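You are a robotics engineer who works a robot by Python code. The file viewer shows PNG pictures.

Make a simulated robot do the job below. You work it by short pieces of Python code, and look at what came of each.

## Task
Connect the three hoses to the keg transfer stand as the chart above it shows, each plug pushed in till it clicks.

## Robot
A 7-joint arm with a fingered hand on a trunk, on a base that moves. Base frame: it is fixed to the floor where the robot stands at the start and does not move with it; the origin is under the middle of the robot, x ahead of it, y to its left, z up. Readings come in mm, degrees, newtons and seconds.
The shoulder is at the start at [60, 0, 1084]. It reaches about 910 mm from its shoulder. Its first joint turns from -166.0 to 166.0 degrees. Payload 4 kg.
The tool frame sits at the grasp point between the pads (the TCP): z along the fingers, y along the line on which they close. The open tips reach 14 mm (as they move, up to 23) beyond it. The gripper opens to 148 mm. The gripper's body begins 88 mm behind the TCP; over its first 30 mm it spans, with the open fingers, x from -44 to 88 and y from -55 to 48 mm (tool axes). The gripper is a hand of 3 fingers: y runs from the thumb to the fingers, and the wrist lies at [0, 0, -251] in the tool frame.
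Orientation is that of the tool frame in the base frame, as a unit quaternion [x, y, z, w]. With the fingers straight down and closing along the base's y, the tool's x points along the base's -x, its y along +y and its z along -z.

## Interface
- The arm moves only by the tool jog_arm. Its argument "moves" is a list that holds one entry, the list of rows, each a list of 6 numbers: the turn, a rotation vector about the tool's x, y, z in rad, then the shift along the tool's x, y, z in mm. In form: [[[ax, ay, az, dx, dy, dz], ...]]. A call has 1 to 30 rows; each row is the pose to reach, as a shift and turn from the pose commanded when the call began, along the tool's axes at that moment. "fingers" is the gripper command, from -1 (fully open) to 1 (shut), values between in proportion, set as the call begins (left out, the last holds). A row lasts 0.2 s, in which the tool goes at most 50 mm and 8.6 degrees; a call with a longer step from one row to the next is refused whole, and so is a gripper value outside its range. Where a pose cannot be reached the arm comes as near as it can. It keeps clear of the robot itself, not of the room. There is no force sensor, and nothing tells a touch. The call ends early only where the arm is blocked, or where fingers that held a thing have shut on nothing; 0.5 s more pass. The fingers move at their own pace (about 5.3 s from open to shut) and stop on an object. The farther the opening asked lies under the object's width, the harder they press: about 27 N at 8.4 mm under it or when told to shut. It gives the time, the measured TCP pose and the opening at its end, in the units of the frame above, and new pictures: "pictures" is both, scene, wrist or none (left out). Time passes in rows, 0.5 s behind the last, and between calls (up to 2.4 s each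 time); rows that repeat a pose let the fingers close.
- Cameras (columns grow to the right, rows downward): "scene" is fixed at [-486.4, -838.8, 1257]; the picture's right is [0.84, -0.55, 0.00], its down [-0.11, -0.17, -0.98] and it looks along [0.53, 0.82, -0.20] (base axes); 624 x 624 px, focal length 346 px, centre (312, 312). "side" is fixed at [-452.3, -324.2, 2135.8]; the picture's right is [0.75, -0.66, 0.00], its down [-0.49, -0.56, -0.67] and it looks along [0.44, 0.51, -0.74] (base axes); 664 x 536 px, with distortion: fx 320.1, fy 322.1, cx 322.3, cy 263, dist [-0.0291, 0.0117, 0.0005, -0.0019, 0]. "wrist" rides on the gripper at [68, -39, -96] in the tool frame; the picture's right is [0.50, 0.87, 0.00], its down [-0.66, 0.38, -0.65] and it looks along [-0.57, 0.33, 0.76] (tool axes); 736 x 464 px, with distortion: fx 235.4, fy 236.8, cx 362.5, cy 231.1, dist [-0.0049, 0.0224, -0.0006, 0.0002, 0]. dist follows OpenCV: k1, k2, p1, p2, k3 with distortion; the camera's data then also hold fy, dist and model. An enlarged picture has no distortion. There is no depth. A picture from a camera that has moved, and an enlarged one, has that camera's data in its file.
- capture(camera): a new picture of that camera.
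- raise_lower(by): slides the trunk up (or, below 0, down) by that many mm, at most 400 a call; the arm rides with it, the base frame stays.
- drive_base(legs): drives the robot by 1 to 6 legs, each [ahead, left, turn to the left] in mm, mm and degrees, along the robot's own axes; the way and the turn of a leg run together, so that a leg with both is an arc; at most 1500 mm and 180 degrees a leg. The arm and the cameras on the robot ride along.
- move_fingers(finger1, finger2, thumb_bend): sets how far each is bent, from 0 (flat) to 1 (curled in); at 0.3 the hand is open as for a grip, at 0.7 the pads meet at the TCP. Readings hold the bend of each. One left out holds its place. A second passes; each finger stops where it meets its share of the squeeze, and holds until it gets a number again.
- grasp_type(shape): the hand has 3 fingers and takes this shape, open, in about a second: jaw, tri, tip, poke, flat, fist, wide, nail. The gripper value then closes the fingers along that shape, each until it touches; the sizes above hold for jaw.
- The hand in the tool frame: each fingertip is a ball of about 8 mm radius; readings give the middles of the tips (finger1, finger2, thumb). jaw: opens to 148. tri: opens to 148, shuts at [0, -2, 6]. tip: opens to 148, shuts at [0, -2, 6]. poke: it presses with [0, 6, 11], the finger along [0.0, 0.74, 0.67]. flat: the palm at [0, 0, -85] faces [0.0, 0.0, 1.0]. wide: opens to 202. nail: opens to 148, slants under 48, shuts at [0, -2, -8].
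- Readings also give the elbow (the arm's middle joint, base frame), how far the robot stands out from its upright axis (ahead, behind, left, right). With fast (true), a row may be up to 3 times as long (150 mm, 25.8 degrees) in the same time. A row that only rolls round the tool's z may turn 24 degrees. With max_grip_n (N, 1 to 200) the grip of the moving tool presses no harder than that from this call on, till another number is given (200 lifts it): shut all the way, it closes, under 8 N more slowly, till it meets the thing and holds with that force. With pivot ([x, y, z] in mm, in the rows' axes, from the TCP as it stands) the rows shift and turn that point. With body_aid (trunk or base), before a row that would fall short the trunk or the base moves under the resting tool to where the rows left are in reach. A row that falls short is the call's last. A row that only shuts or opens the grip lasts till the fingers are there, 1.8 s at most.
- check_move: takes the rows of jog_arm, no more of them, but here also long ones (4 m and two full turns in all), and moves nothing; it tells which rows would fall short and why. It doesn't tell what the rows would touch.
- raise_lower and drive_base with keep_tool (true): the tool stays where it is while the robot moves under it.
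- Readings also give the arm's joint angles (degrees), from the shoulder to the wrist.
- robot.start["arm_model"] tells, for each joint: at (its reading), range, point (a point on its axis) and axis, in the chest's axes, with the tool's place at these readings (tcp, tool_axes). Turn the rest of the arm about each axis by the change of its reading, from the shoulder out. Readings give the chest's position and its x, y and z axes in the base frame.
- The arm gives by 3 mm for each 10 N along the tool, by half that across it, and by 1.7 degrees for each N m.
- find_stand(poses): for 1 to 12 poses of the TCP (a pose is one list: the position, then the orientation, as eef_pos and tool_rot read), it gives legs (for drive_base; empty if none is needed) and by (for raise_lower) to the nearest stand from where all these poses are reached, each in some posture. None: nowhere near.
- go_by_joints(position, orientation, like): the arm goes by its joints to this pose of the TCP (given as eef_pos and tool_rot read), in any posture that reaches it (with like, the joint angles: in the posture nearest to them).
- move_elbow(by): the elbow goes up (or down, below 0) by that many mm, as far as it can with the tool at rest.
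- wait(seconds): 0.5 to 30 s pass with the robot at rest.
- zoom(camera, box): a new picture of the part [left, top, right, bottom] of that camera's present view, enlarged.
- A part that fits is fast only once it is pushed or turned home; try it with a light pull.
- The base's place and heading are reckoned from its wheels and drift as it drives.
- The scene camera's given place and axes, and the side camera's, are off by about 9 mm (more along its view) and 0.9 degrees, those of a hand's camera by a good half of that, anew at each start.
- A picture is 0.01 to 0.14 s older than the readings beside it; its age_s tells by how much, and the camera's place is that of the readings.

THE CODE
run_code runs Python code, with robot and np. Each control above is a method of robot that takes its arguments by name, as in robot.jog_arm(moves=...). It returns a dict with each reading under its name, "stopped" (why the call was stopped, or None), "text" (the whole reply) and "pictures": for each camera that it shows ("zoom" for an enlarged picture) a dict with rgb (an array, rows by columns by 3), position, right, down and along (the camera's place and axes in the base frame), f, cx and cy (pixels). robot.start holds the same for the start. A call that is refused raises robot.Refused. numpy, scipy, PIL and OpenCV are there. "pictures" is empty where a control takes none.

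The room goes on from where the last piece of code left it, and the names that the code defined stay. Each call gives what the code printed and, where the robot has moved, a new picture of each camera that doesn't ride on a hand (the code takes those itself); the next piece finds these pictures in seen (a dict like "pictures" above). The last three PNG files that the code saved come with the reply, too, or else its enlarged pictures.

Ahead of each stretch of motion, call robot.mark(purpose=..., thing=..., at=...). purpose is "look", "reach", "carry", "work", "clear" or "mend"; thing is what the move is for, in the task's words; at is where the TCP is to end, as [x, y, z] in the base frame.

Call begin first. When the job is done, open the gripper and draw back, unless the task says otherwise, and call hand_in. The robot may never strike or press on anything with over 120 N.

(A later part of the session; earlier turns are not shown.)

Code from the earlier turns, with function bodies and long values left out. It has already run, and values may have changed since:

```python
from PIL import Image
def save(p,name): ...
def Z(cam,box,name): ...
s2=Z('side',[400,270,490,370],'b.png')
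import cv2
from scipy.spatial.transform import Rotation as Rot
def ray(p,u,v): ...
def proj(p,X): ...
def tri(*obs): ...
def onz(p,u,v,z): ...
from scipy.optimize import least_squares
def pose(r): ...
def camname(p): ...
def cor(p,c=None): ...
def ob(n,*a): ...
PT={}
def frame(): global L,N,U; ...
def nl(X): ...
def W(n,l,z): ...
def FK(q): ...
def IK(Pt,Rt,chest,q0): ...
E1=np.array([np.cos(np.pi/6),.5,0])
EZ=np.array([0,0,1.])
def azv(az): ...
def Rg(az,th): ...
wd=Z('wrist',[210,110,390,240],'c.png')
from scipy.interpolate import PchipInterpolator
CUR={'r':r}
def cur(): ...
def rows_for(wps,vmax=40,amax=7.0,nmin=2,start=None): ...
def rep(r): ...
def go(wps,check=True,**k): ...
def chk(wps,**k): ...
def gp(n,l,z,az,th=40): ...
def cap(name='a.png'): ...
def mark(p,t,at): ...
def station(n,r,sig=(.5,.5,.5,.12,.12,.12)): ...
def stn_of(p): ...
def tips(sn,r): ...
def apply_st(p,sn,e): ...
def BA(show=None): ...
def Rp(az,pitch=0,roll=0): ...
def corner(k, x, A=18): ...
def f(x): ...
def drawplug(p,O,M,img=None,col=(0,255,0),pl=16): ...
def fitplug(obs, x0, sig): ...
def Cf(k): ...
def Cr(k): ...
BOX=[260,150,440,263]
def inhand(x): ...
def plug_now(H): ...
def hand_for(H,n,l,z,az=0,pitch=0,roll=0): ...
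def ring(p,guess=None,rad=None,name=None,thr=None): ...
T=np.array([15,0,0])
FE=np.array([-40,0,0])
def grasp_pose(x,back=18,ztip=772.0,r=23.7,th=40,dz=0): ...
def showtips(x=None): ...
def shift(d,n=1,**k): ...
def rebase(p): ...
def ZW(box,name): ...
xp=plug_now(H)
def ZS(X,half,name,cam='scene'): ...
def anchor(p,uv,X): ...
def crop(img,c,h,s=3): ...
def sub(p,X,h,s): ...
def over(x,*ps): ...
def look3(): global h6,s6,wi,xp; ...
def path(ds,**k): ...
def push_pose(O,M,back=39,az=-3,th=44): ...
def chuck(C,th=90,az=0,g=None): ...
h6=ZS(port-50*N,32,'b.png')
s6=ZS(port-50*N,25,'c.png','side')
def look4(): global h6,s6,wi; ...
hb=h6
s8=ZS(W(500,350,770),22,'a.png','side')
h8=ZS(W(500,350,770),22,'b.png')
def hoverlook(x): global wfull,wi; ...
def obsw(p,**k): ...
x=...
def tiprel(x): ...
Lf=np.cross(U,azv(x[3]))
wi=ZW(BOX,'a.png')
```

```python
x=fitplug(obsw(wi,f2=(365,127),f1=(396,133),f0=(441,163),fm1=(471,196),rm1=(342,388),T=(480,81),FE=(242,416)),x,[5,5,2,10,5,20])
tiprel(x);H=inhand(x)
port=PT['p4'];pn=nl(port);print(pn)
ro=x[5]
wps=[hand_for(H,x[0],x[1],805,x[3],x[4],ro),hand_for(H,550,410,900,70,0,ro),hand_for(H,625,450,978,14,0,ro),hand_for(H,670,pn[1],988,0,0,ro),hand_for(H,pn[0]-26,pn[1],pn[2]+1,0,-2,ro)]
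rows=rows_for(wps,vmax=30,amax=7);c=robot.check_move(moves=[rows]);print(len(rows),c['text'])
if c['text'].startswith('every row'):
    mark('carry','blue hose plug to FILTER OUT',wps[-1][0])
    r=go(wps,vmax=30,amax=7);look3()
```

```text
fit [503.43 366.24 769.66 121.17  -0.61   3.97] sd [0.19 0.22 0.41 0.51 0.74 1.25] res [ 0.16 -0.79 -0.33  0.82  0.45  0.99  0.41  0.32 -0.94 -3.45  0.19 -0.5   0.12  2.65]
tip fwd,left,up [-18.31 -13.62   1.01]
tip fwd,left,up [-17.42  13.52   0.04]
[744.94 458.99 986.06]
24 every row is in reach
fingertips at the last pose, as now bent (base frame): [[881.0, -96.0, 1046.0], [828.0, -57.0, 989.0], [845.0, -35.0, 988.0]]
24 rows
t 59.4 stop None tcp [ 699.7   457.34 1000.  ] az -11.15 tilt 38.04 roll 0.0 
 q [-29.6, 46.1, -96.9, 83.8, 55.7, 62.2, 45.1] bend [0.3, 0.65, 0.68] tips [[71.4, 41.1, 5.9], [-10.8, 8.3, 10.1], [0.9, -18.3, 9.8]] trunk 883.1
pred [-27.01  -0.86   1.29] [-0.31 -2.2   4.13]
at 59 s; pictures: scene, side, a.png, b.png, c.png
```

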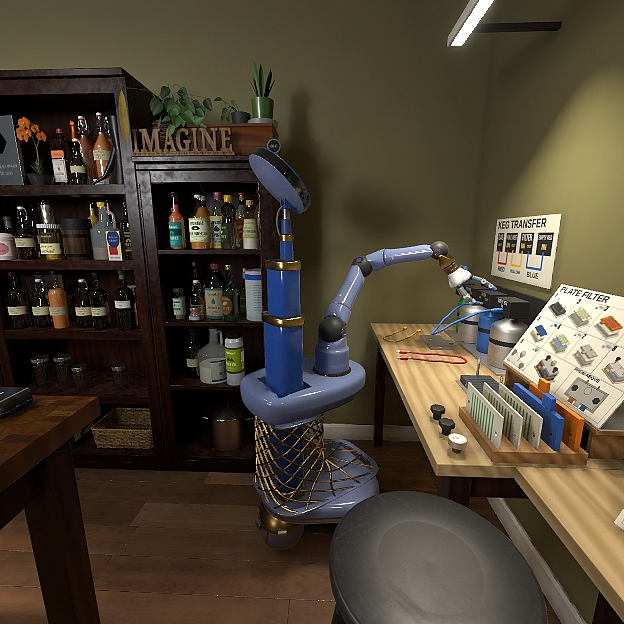

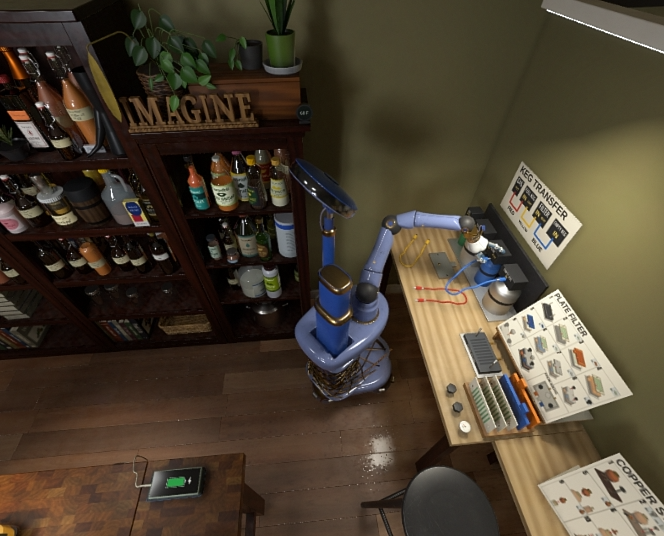

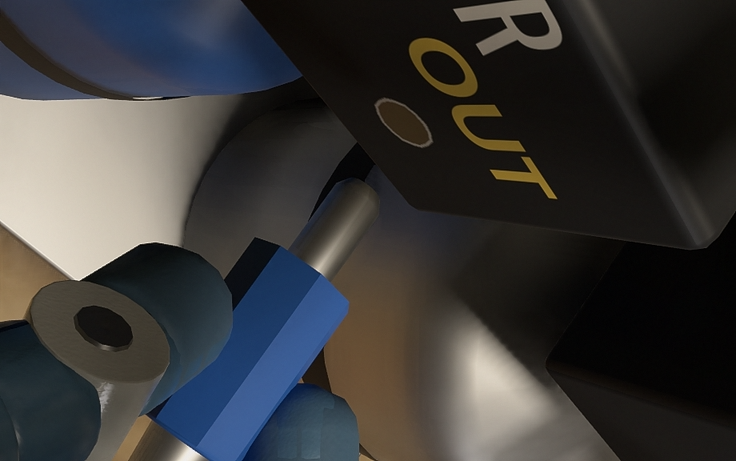

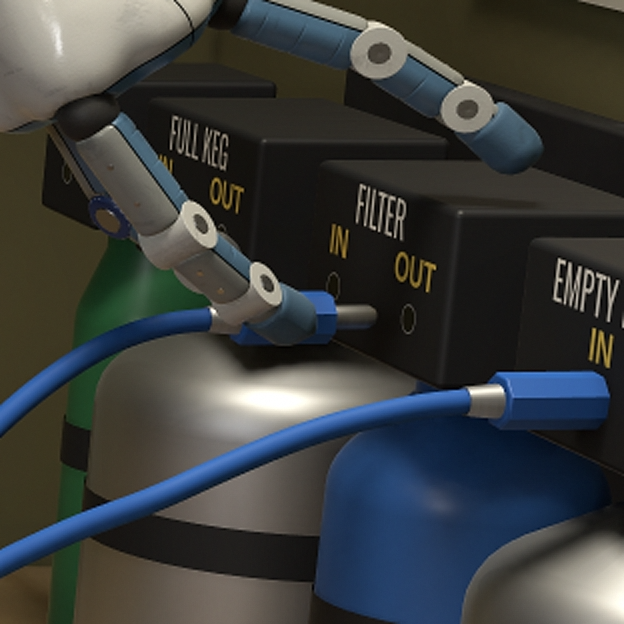

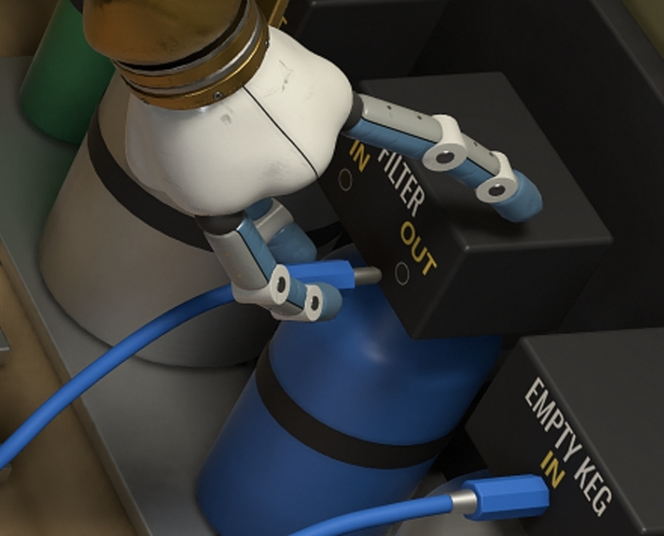

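```python
A=anchor(wi,ring(wi,(403,122),38),port);B=anchor(h6,ring(h6,(407,318),19),port);C=anchor(s6,ring(s6,(402,273),13),port)
x=fitplug(obsw(A,f2=(255,237),f1=(281,246),f0=(321,274),fm1=(349,303),r1=(155,420),r0=(196,449),T=(358,195))+obsw(B,T=(371,317),FE=(212,319.5))+obsw(C,T=(377,275)),xp,[5,5,5,10,10,20])
print(x[:3]-pn);over(x,A,B,C)
```

```text
((403.359619140625, 122.45125579833984), (25.034744262695312, 56.98060607910156), 129.17410278320312)
anchor wrist [-1.47 -0.53 -0.46]
((408.096435546875, 318.67584228515625), (13.810914039611816, 28.363584518432617), 1.3561763763427734)
anchor scene [-0.16  0.13  0.29]
((401.7950439453125, 273.0694885253906), (12.953971862792969, 21.25518226623535), 174.28146362304688)
anchor side [0.03 0.06 0.08]
fit [716.99 457.73 986.38   1.55   1.45   4.09] sd [0.1  0.2  0.26 0.42 0.51 1.51] res [-0.54  0.53 -0.93  0.62 -0.31  0.38 -0.26 -0.97  1.4  -0.61  1.04 -0.79  1.98 -0.57 -0.44 -0.21 -4.55  0.69 -1.29  0.23]
[-27.95  -1.26   0.32]
at 59 s; pictures: a.png, b.png, c.png
```

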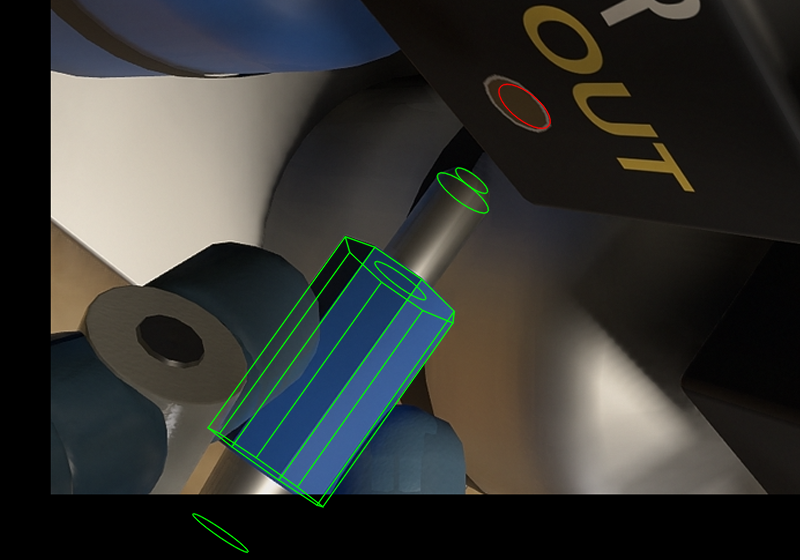

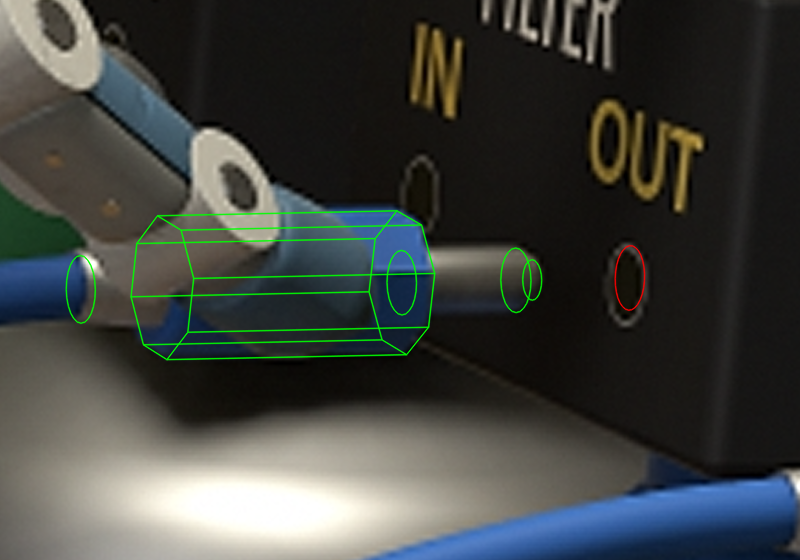

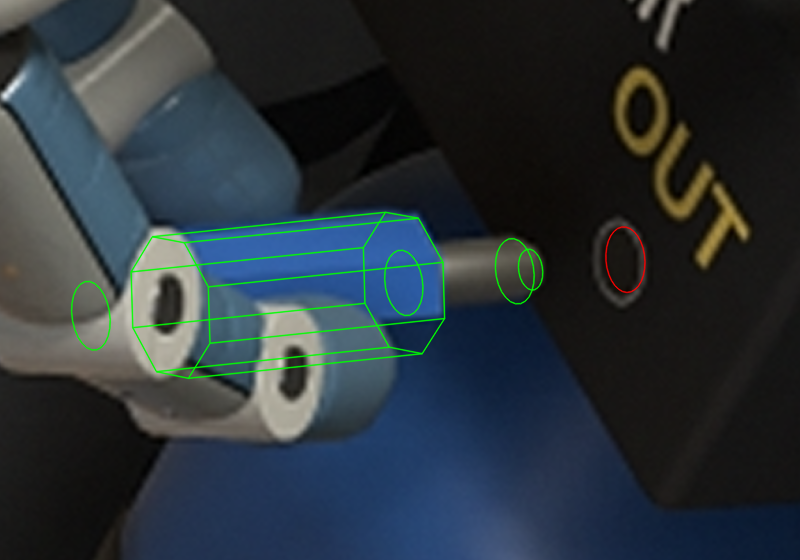

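```python
H=inhand(x)
def insert(depth=-5.3):
    mid=hand_for(H,pn[0]-19,pn[1],pn[2],0,0.7,x[5]);end=hand_for(H,pn[0]+depth,pn[1],pn[2],0,0.7,x[5])
    P0,R0=cur();rv=Rot.from_matrix(R0.T@mid[1]).as_rotvec();rows=[]
    k=max(2,int(np.ceil(max(np.linalg.norm(mid[0]-P0)/6,np.degrees(np.linalg.norm(rv))/2.5))))
    for i in range(k): rows.append(np.r_[rv*(i+1)/k,R0.T@(mid[0]-P0)*(i+1)/k])
    for s in(.15,.35,.6,.82,1): rows.append(np.r_[rv,R0.T@(mid[0]+s*(end[0]-mid[0])-P0)])
    return rep(robot.jog_arm(moves=[[[float(c) for c in w] for w in rows]]))
mark('work','push blue plug into FILTER OUT',hand_for(H,pn[0]-5,pn[1],pn[2],0,0,x[5])[0])
r=insert();look3()
```

```text
t 61.1 stop None tcp [722.51 460.11 999.8 ] az -12.25 tilt 37.27 roll 0.19 
 q [-23.8, 48.0, -93.7, 76.7, 55.7, 64.9, 49.1] bend [0.3, 0.65, 0.67] tips [[71.4, 41.1, 5.9], [-11.6, 7.8, 9.8], [0.9, -18.3, 9.8]] trunk 883.1
pred [-5.33  1.12 -0.11] [0.31 0.66 4.07]
at 61 s; pictures: scene, side, a.png, b.png, c.png
```

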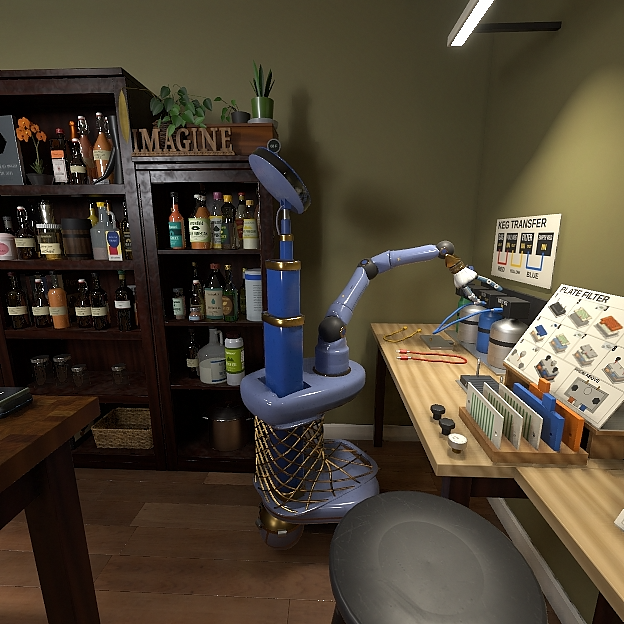

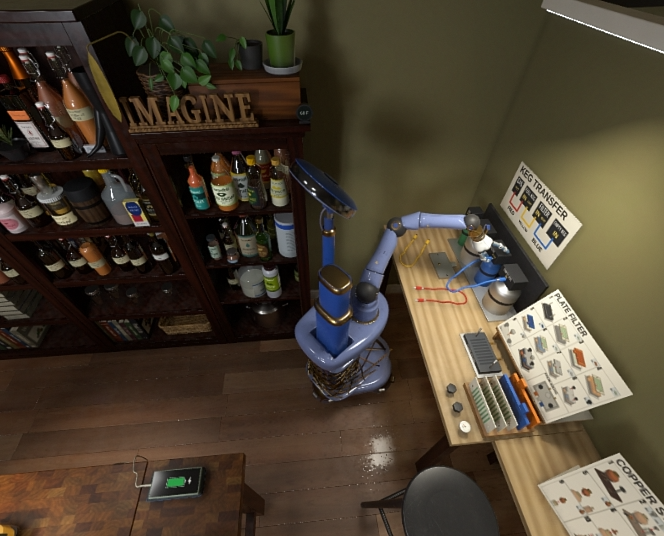

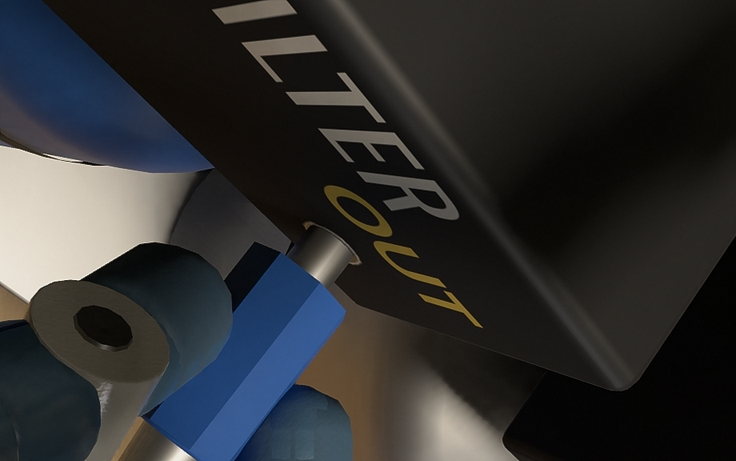

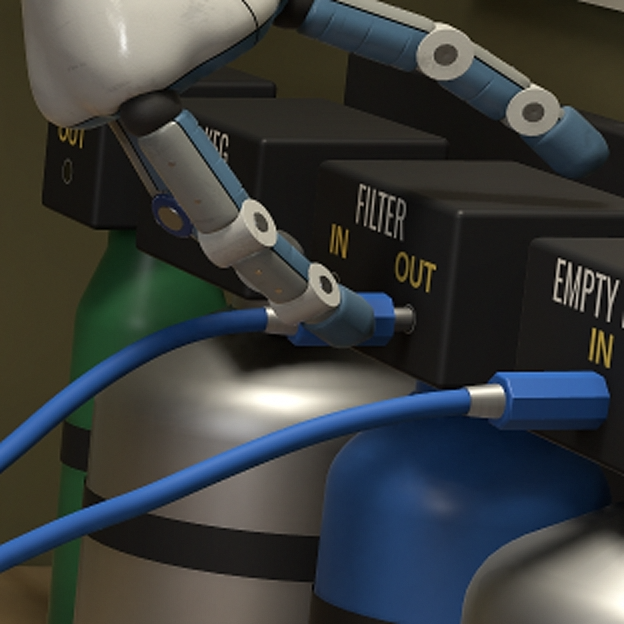

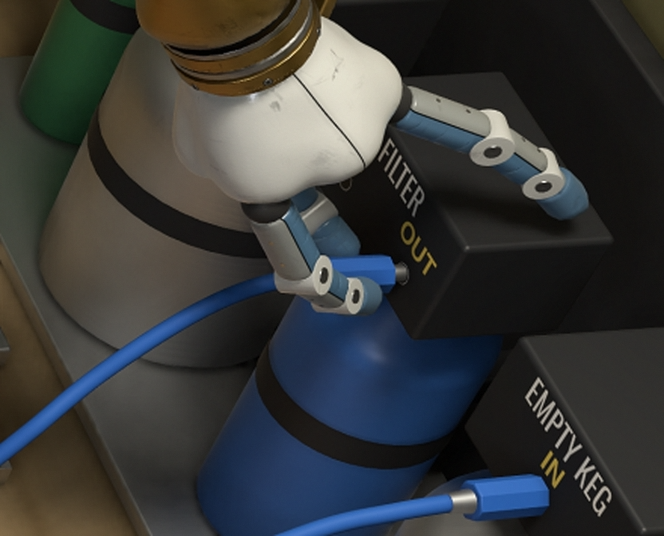

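```python
ha=Z('scene',[410,280,510,380],'a.png');sa=Z('side',[425,240,515,312],'b.png')
def mask(p,col):
    h=cv2.cvtColor(p['rgb'].astype('uint8'),cv2.COLOR_RGB2HSV).astype(int)
    if col=='blue': m=(abs(h[...,0]-108)<8)&(h[...,1]>130)
    elif col=='red': m=((h[...,0]<6)|(h[...,0]>174))&(h[...,1]>150)
    else: m=(abs(h[...,0]-21)<6)&(h[...,1]>200)
    return cv2.distanceTransform(m.astype('uint8'),cv2.DIST_L2,3)
def projN(p,X):
    q=cor(p);D=X-q['position'];z=D@q['along'];return np.c_[q['cx']+q['f']*(D@q['right'])/z,q['cy']+q['f']*(D@q['down'])/z]
def hose(ps,col,a0,d0,a1,d1,mid,length=500):
    from scipy.interpolate import CubicSpline
    from scipy.ndimage import map_coordinates
    DT=[]
    for p in ps:
        m=mask(p,col);DT.append(cv2.GaussianBlur(cv2.distanceTransform((m==0).astype('uint8'),cv2.DIST_L2,5)+np.maximum(0,4-m),(0,0),1.5))
    K=np.array([a0,a0+20*d0]+[W(*m) for m in mid]+[a1+20*d1,a1]);t=np.r_[0,np.cumsum(np.linalg.norm(np.diff(K,axis=0),axis=1))]
    n=26;X0=CubicSpline(t,K)(np.linspace(0,t[-1],n))
    def f(v):
        X=np.vstack([a0,v.reshape(-1,3),a1]);r=[];Xs=np.vstack([X,(X[1:]+X[:-1])/2])
        for p,D in zip(ps,DT):
            uv=projN(p,Xs);d=map_coordinates(D,uv.T[::-1],order=1,mode='nearest');r.append(np.sqrt(np.sqrt(1+d*d/4)-1+1e-9)*1.5)
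        seg=np.linalg.norm(np.diff(X,axis=0),axis=1);r.append((seg-length/(n-1))/2)
        r.append(np.diff(np.vstack([a0-20*d0,X,a1-20*d1]),2,axis=0).ravel()/5)
        return np.concatenate(r)
    s=least_squares(f,X0[1:-1].ravel(),diff_step=1e-4);X=np.vstack([a0,s.x.reshape(-1,3),a1])
    for p,nm in zip(ps,'abc'):
        im=p['rgb'].astype('uint8').copy()
        for uv in projN(p,X): cv2.circle(im,tuple(int(c) for c in uv),2,(0,255,0),-1)
        Image.fromarray(im).save(nm+'.png')
    print(np.array([nl(v) for v in X]).round(0).astype(int).tolist());return X
XB=hose([ha,sa],'blue',PT['p4']-47*N,-N,PT['p5']-40*N,-N,[(620,455,945),(545,440,890),(520,395,880),(550,345,905),(630,330,955)])
```

```text
[[698, 459, 986], [677, 460, 982], [659, 458, 975], [642, 454, 966], [626, 450, 955], [611, 446, 943], [596, 441, 930], [582, 437, 917], [568, 434, 903], [555, 428, 890], [541, 419, 880], [528, 405, 875], [520, 388, 877], [518, 370, 883], [521, 353, 891], [531, 340, 902], [545, 336, 914], [561, 337, 926], [578, 335, 936], [595, 332, 945], [612, 328, 954], [630, 326, 962], [648, 326, 971], [666, 327, 978], [685, 328, 983], [705, 329, 986]]
at 61 s; pictures: a.png, b.png
```

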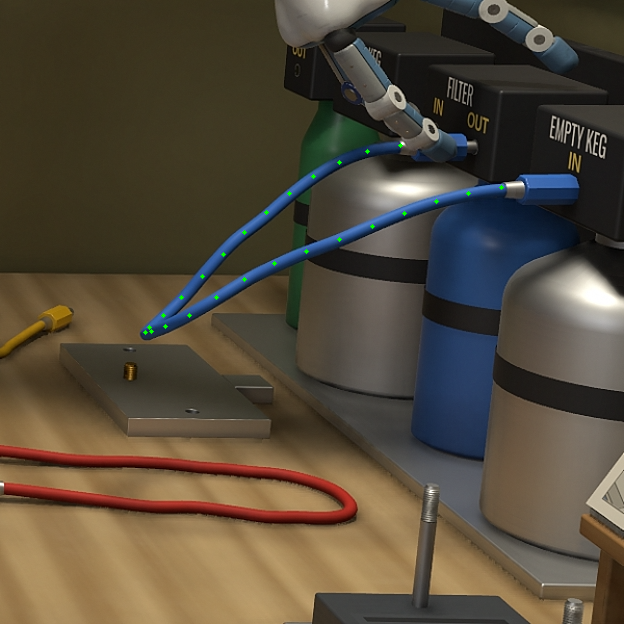

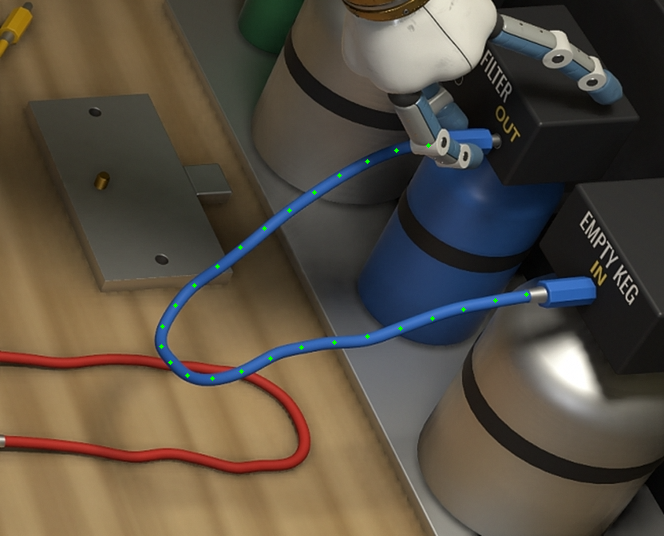

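```python
def swing(th=85,az=0):
    Cc=port-47*N-1.5*U+0.5*L
    wps=[chuck(Cc+1.5*U,60,az,6*EZ-5*E1),chuck(Cc,th,az)]
    rows=rows_for(wps,vmax=10,amax=4.5);c=robot.check_move(moves=[rows]);print(c['text'])
    assert c['text'].startswith('every row')
    rep(robot.move_fingers(finger2=0.6,thumb_bend=0.6))
    r=rep(robot.jog_arm(moves=[rows],fingers=0.5));print('elbow',nl(np.array(r['elbow'])))
    look4()
mark('reach','rear of blue plug in FILTER OUT',port-53*N)
swing()
```

```text
every row is in reach
fingertips at the last pose, as now bent (base frame): [[840.0, -48.0, 1066.0], [829.0, -57.0, 978.0], [845.0, -33.0, 975.0]]
t 62.5 stop None tcp [722.57 461.03 999.1 ] az -12.24 tilt 37.43 roll 0.21 
 q [-23.7, 48.1, -93.6, 76.7, 55.8, 64.6, 49.1] bend [0.3, 0.6, 0.6] tips [[71.4, 41.1, 5.9], [-23.5, 13.5, 5.3], [-1.1, -26.8, 5.7]] trunk 883.1
t 65.5 stop None tcp [691.13 458.36 985.1 ] az -1.59 tilt 85.4 roll -0.12 
 q [-45.3, 56.5, -97.0, 128.5, 157.9, 45.5, -46.9] bend [0.6, 0.6, 0.6] tips [[23.2, 12.3, 5.8], [-23.5, 13.5, 5.3], [-0.4, -26.3, 5.9]] trunk 882.7
elbow [ 193.87  659.4  1073.4 ]
at 65 s; pictures: scene, side, a.png, b.png, c.png
```

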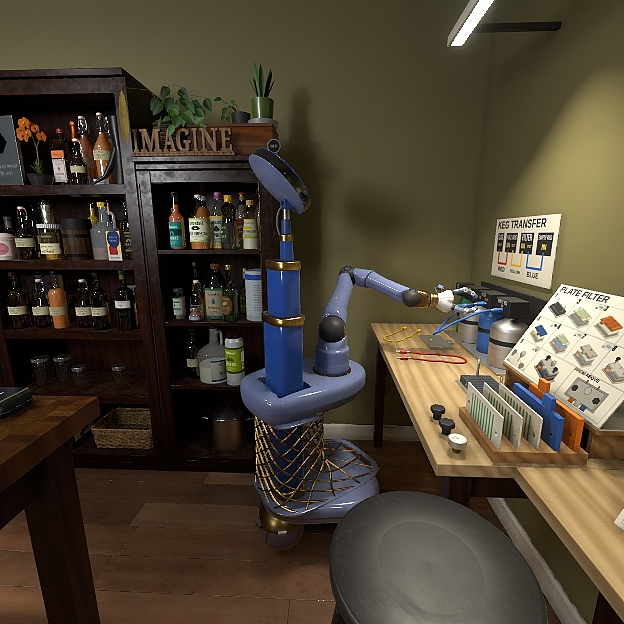

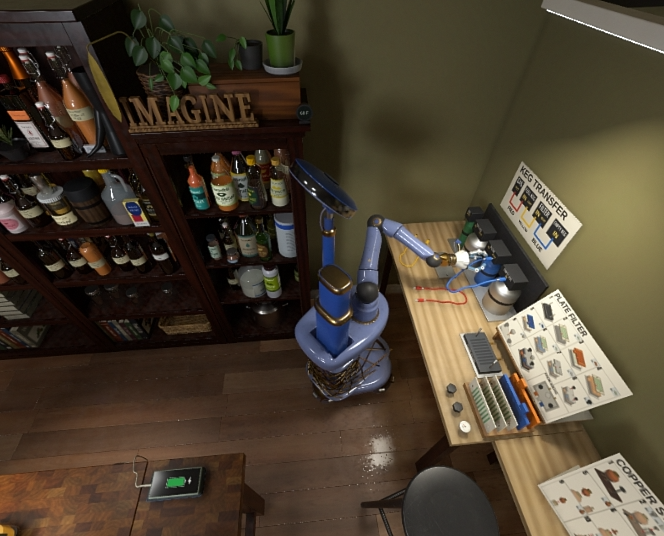

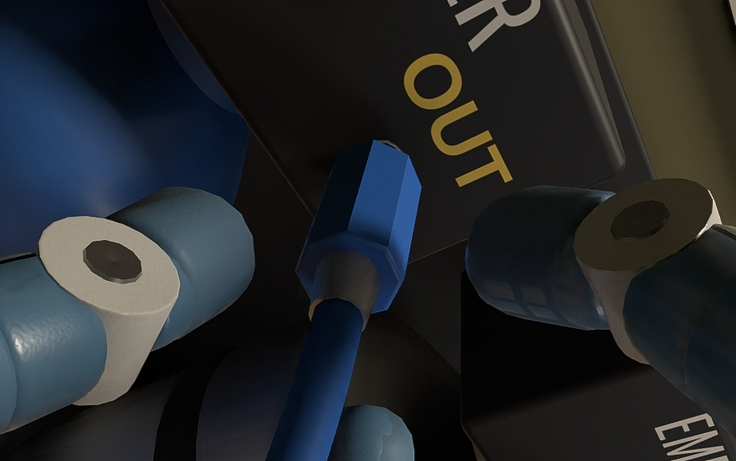

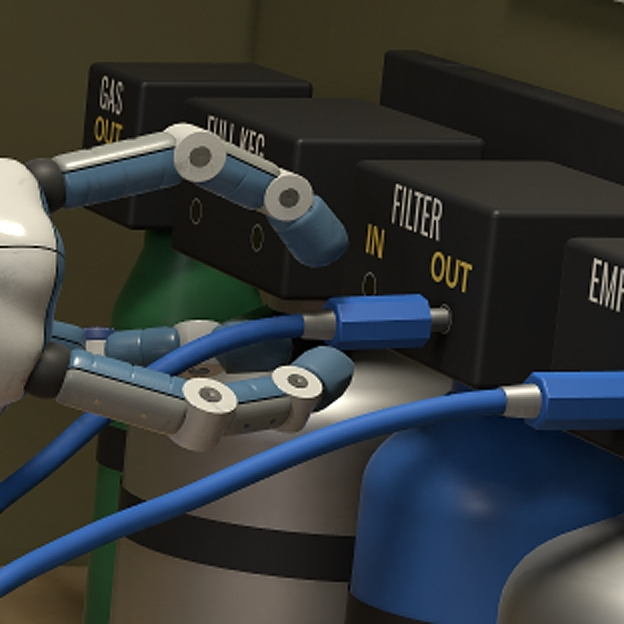

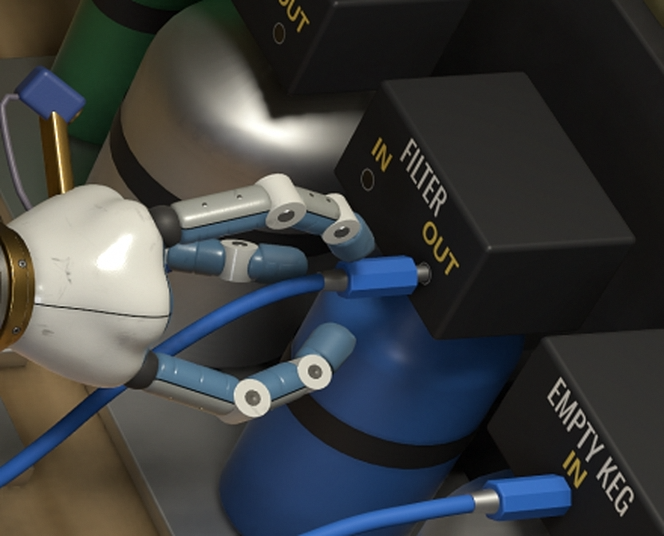

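```python
def ferrule(uvw,uvs):
    P,R=cur();X,e=tri((cor(wi),*uvw),(cor(h6),*uvs));d=nl(X-P-6*R[:,2]);print('ferrule from tip centre',d,e);return d
d=ferrule((336,314),(304,326))
def home(dl=0,dz=1,push=20):
    global hb
    path([(0,0,0)],fingers=1.0)
    path([(push*s,dl,dz) for s in(.2,.4,.6,.8,1)]);look4();hb=h6
if abs(d[1])<3 and abs(d[2])<3:
    mark('work','push blue plug home in FILTER OUT',port-44*N);home(0.5,1,20)
```

```text
ferrule from tip centre [ 2.18  2.16 -2.13] [0.0, 0.0]
t 67.5 stop None tcp [690.71 458.42 985.2 ] az -1.59 tilt 85.4 roll -0.12 
 q [-45.3, 56.5, -97.0, 128.6, 157.9, 45.6, -46.9] bend [0.7, 0.68, 0.68] tips [[6.7, 4.0, 6.5], [-10.0, 6.2, 6.4], [0.5, -9.8, 5.7]] trunk 882.7
t 68.9 stop None tcp [702.15 460.76 986.5 ] az -3.05 tilt 85.5 roll -0.24 
 q [-43.2, 56.7, -95.6, 126.1, 157.9, 44.8, -46.3] bend [0.71, 0.68, 0.68] tips [[6.5, 2.1, 4.4], [-10.3, 6.2, 4.5], [-0.2, -10.8, 4.9]] trunk 883.2
at 69 s; pictures: scene, side, a.png, b.png, c.png
```

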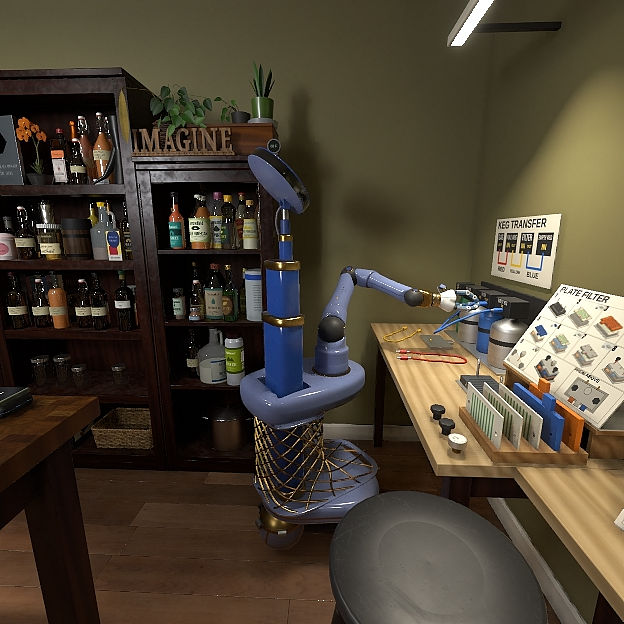

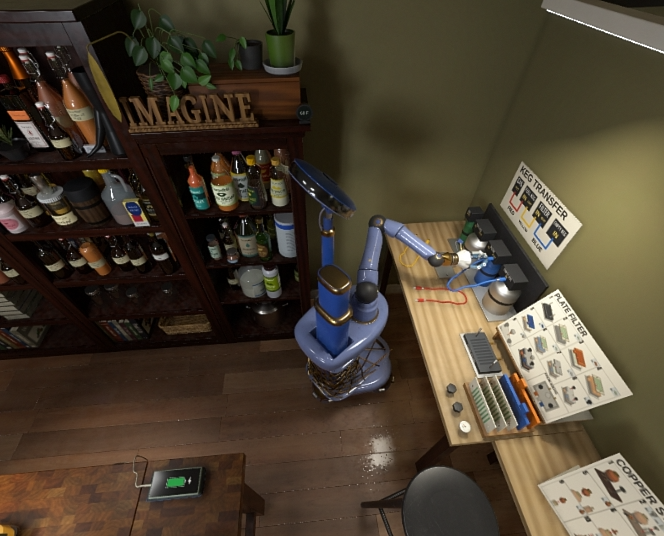

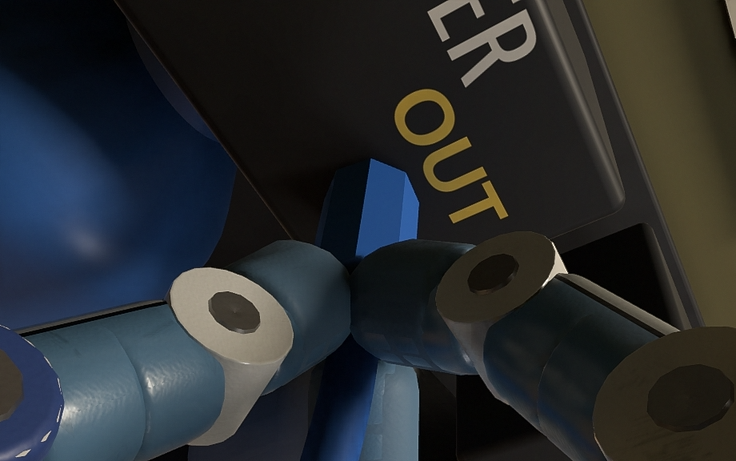

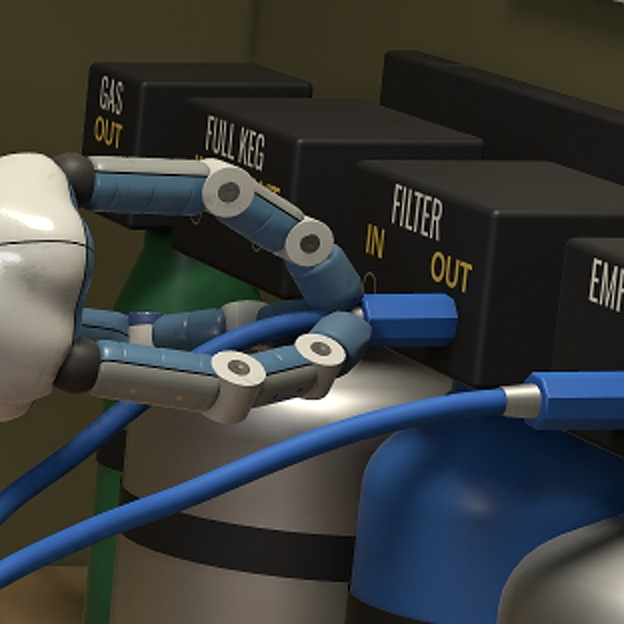

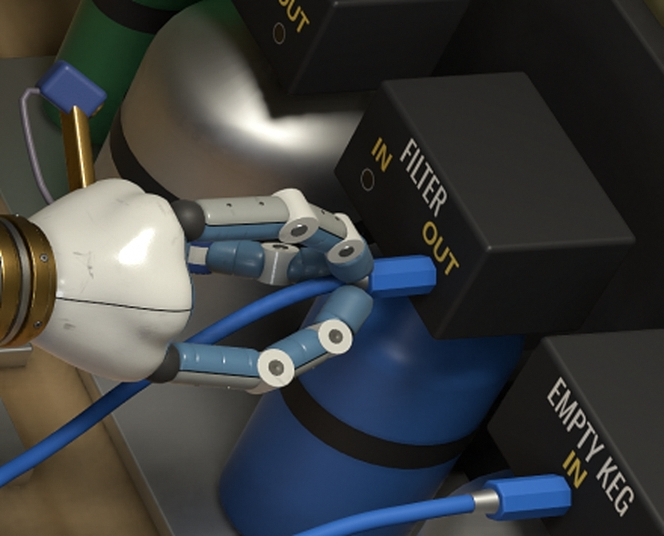

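```python
mark('work','light pull on blue plug in FILTER OUT',port-48*N)
r=path([(-8,0,0),(-12.5,0,0),(-15,0,0)])
h6=ZS(port-40*N,26,'a.png')
ha=Z('scene',[380,280,490,390],'b.png');sa=Z('side',[390,225,510,321],'c.png')
```

```text
t 69.7 stop None tcp [699.34 459.69 985.7 ] az -0.54 tilt 85.4 roll -0.05 
 q [-44.3, 56.8, -96.4, 127.2, 157.9, 45.2, -46.4] bend [0.71, 0.68, 0.68] tips [[6.5, 2.1, 4.4], [-10.6, 5.8, 5.3], [-0.2, -10.8, 4.9]] trunk 882.8
at 70 s; pictures: scene, side, a.png, b.png, c.png
```

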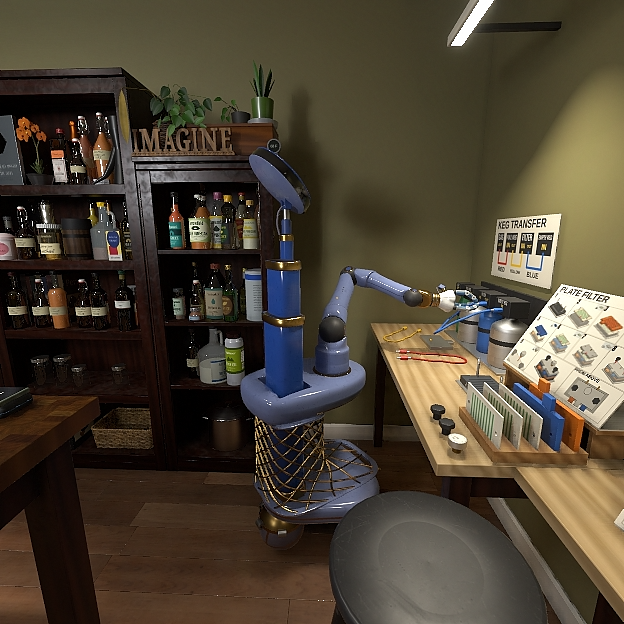

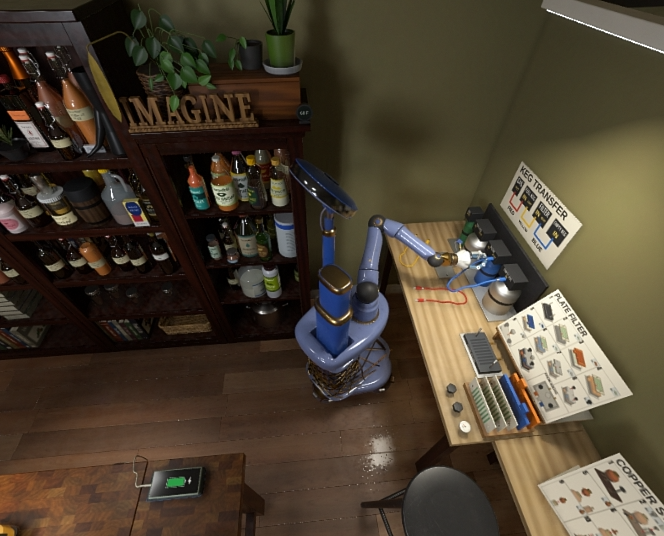

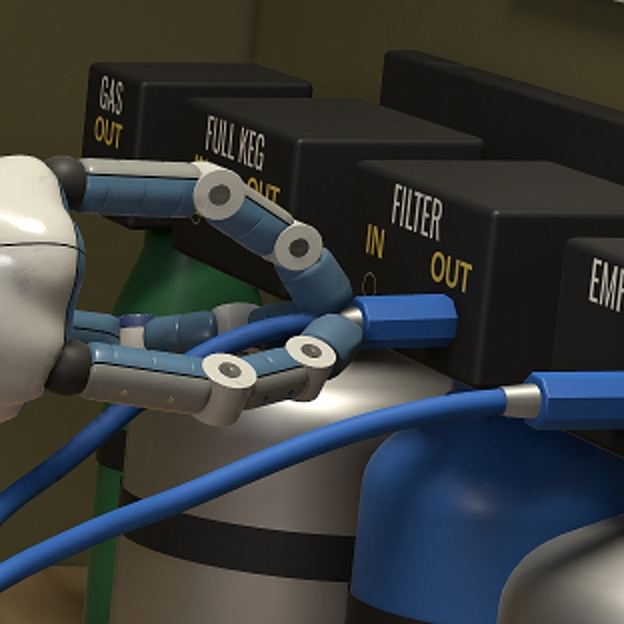

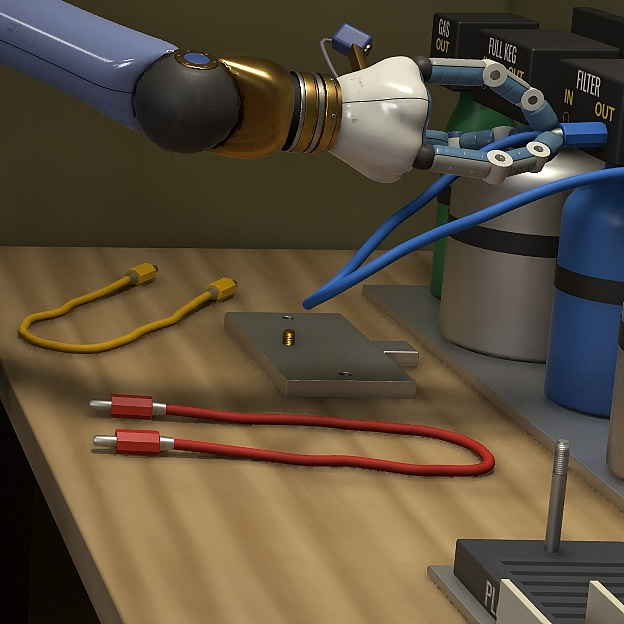

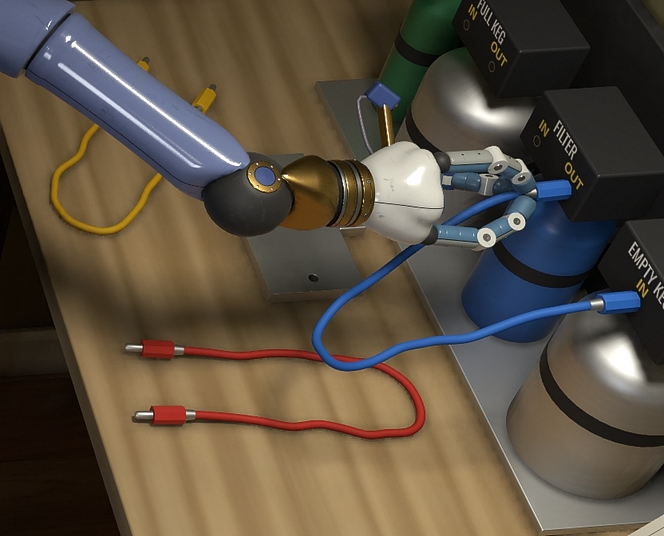

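```python
import time
from scipy.interpolate import CubicSpline
def restshape(pts2,azA,azB,n=24):
    # pts2: (n,l) from ferrule A to ferrule B
    K=np.array(pts2);t=np.r_[0,np.cumsum(np.linalg.norm(np.diff(K,axis=0),axis=1))]
    X=CubicSpline(t,K)(np.linspace(0,t[-1],n+1));d=np.diff(X,axis=0)
    ang=np.r_[np.radians(azA+180),np.arctan2(d[:,1],d[:,0]),np.radians(azB)]
    return np.r_[40,np.linalg.norm(d,axis=1),40],Rot.from_euler('z',ang[:,None]),X
def sk(v): return np.array([[0,-v[2],v[1]],[v[2],0,-v[0]],[-v[1],v[0],0]])
class Rod:
    def __init__(s,pts2,azA,azB,Lb=125,m=200,mu=.6,gj=.7):
        s.len,s.R,X=restshape(pts2,azA,azB);s.rest=s.R[:-1].inv()*s.R[1:];s.mu=mu
        h=s.len[1];s.k=np.array([gj,1,1])*Lb**3/h
        s.O=np.r_[X[0]+40*np.array([np.cos(np.radians(azA)),np.sin(np.radians(azA))]),769.3]
        n=len(s.len);s.w=np.full(n,h);s.w[-1]=m*.65;s.w[-2]=m*.35+h/2
        s.rad=np.full(n,4.);s.rad[-2:]=8.3;s.Fn=s.w.copy()
    def pts(s): 
        e=s.R.apply([1,0,0])*s.len[:,None];return s.O+np.cumsum(e,0),e
    def step(s,O,az,it=12,roll=0):
        prev=s.pts()[0];s.O=np.array(O,float);q=s.R.as_quat();q[0]=Rot.from_euler('ZX',[az+180,-roll],degrees=True).as_quat();s.R=Rot.from_quat(q);n=len(s.len)
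        for _ in range(it):
            X,e=s.pts();Jb=np.hstack([-sk(v) for v in e]);J=np.kron(np.tril(np.ones((n,n))),np.ones((3,3)))*np.tile(Jb,(n,1))
            ins=np.clip(np.minimum(54-abs(X[:,0]-607),99-abs(X[:,1]-621))/15+.5,0,1)
            pen=761+13*ins+s.rad-X[:,2];kc=60.;act=pen>-0.3
            g=np.zeros((n,3));Wd=np.zeros((n,3));g[:,2]=s.w-kc*np.maximum(pen,0);Wd[:,2]=kc*act
            s.Fn=.6*s.Fn+.4*np.minimum(kc*np.maximum(pen,0),s.w*3+60)
            d=(X-prev)[:,:2];kf=s.mu*s.Fn/np.sqrt((d*d).sum(1)+.3**2);g[:,:2]=kf[:,None]*d;Wd[:,:2]=kf[:,None]
            Hs=J.T@((Wd.ravel()+.05)[:,None]*J);gr=J.T@g.ravel()
            res=(s.rest.inv()*s.R[:-1].inv()*s.R[1:]).as_rotvec();Ms=s.R.as_matrix()
            for i in range(n-1):
                M=Ms[i+1];Kw=M*s.k@M.T;tq=M@(s.k*res[i]);a=slice(3*i,3*i+3);b=slice(3*i+3,3*i+6)
                gr[b]+=tq;gr[a]-=tq;Hs[a,a]+=Kw;Hs[b,b]+=Kw;Hs[a,b]-=Kw;Hs[b,a]-=Kw
            dx=np.r_[0,0,0,-np.linalg.solve(Hs[3:,3:],gr[3:])].reshape(-1,3);mx=np.abs(dx).max()
            s.R=Rot.from_rotvec(dx*min(1,.15/mx))*s.R
    def run(s,wps,az0,log=None):
        K=np.array([np.r_[s.O,az0]]+[np.array(w,float) for w in wps]);D=np.diff(K,axis=0)
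        t=np.r_[0,np.cumsum(np.linalg.norm(D[:,:3],axis=1)/8+abs(D[:,3])/4)];f=PchipInterpolator(t,K)
        for v in f(np.linspace(0,t[-1],int(t[-1])+2)):
            s.step(v[:3],v[3])
            if log is not None: log.append(s.pts()[0])
        s.step(v[:3],v[3],40);return s
    def free(s):
        X,e=s.pts();M=s.R[-1].as_matrix();return np.r_[X[-1],np.degrees(np.arctan2(e[-1,1],e[-1,0])),np.degrees(np.arcsin(e[-1,2]/40)),np.degrees(np.arctan2(M[2,1],M[2,2]))].round(0)
q=cor(s2)
RED=[nl(onz(q,*p,766))[:2] for p in [(226,163),(290,171),(320,176),(350,173),(395,182),(435,178),(447,165),(440,140),(420,117),(395,108),(320,100),(270,103),(214,98)]]  # rA..rB
BLU=[nl(onz(q,*p,766))[:2] for p in [(311,253),(295,292),(273,335),(270,370),(247,410),(252,438),(275,462),(325,478),(348,470),(357,450),(357,422),(381,380),(385,330),(398,288)]] # bA..bB
YEL=[nl(onz(cor(wd),*p,766))[:2] for p in [(292,327),(293,260),(290,215),(298,165),(299,100),(312,50),(350,30),(400,43),(435,85),(446,148),(426,198),(425,245),(400,351)]] # yA..yB
print(np.array(YEL).round(0).tolist())
bl=[(585,277,810,61),(590,285,870,48),(620,315,965,15),(665,329,988,0),(745,329,986,0)]
t0=time.time()
for Lb,m,mu in [(125,100,.5),(125,300,.5),(150,100,.5),(150,300,.5),(150,200,1.)]:
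    rd=Rod(BLU[::-1],56,56,Lb,m,mu).run(bl,56);print(Lb,m,mu,rd.free(),rd.pts()[0][[4,8,12,16,20]].round(0).tolist(),round(time.time()-t0,1))
```

```text
[[562.0, 793.0], [527.0, 747.0], [508.0, 718.0], [481.0, 691.0], [455.0, 657.0], [430.0, 636.0], [403.0, 636.0], [381.0, 654.0], [374.0, 683.0], [388.0, 719.0], [417.0, 744.0], [436.0, 773.0], [500.0, 843.0]]
125 100 0.5 [467. 488. 768. 114.  -1. -66.] [[644.0, 305.0, 938.0], [616.0, 271.0, 870.0], [594.0, 244.0, 800.0], [553.0, 300.0, 767.0], [516.0, 374.0, 764.0]] 0.9
125 300 0.5 [489. 415. 766. 113.  -2. -65.] [[653.0, 294.0, 938.0], [644.0, 244.0, 875.0], [642.0, 200.0, 810.0], [592.0, 236.0, 768.0], [541.0, 302.0, 763.0]] 1.7
150 100 0.5 [590. 530. 780.  89.   6. -76.] [[639.0, 309.0, 943.0], [602.0, 278.0, 877.0], [578.0, 258.0, 806.0], [577.0, 324.0, 768.0], [584.0, 406.0, 765.0]] 2.6
150 300 0.5 [573. 468. 765.  89.  -2. -70.] [[641.0, 297.0, 948.0], [606.0, 248.0, 893.0], [581.0, 207.0, 833.0], [568.0, 263.0, 783.0], [569.0, 344.0, 767.0]] 3.4
150 200 1.0 [ 517.  328.  764. -147.  -17.  -64.] [[629.0, 357.0, 960.0], [588.0, 421.0, 927.0], [597.0, 488.0, 903.0], [638.0, 459.0, 853.0], [612.0, 398.0, 803.0]] 4.2
at 70 s; pictures: none, as the robot has not moved
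```

```python
print('obs [505 362 770 110] hose (556,227,785) (587,164,823) (621,190,901)')
for Lb,m,mu,gj in [(140,300,.8,.7),(140,500,.5,.7),(140,500,.8,.7),(140,300,.8,.35),(140,500,.5,.35),(140,300,.6,1.2),(140,800,.5,.7),(130,400,.6,.7)]:
    rd=Rod(BLU[::-1],56,56,Lb,m,mu,gj).run(bl,56);print(Lb,m,mu,gj,rd.free(),rd.pts()[0][[4,8,12,16,20]].round(0).tolist())
```

```text
obs [505 362 770 110] hose (556,227,785) (587,164,823) (621,190,901)
140 300 0.8 0.7 [ 514.  326.  763. -151.   -7.  -60.] [[634.0, 359.0, 952.0], [602.0, 422.0, 909.0], [619.0, 486.0, 877.0], [655.0, 450.0, 828.0], [620.0, 389.0, 784.0]]
140 500 0.5 0.7 [498. 359. 764. 123.  -2. -72.] [[656.0, 285.0, 945.0], [655.0, 224.0, 892.0], [666.0, 170.0, 837.0], [624.0, 197.0, 782.0], [569.0, 257.0, 764.0]]
140 500 0.8 0.7 [506. 328. 763. 118.  -2. -68.] [[659.0, 282.0, 946.0], [664.0, 219.0, 896.0], [682.0, 161.0, 846.0], [636.0, 173.0, 788.0], [574.0, 224.0, 765.0]]
140 300 0.8 0.35 [ 513.  325.  764. -144.   -3.  -55.] [[636.0, 361.0, 950.0], [609.0, 426.0, 907.0], [629.0, 488.0, 873.0], [657.0, 455.0, 818.0], [615.0, 396.0, 776.0]]
140 500 0.5 0.35 [494. 357. 764. 135.  -3. -97.] [[653.0, 286.0, 946.0], [650.0, 225.0, 892.0], [672.0, 178.0, 836.0], [645.0, 216.0, 779.0], [585.0, 271.0, 764.0]]
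140 300 0.6 1.2 [508. 409. 766. 112.  -1. -69.] [[651.0, 290.0, 944.0], [638.0, 234.0, 887.0], [635.0, 183.0, 828.0], [595.0, 222.0, 778.0], [555.0, 294.0, 764.0]]
140 800 0.5 0.7 [505. 330. 760. 120.  -4. -69.] [[658.0, 283.0, 946.0], [663.0, 219.0, 896.0], [681.0, 161.0, 846.0], [636.0, 176.0, 788.0], [575.0, 228.0, 765.0]]
130 400 0.6 0.7 [486. 353. 765. 121.  -2. -65.] [[658.0, 287.0, 940.0], [661.0, 231.0, 882.0], [674.0, 180.0, 824.0], [620.0, 198.0, 775.0], [556.0, 250.0, 764.0]]
at 70 s; pictures: none, as the robot has not moved
```

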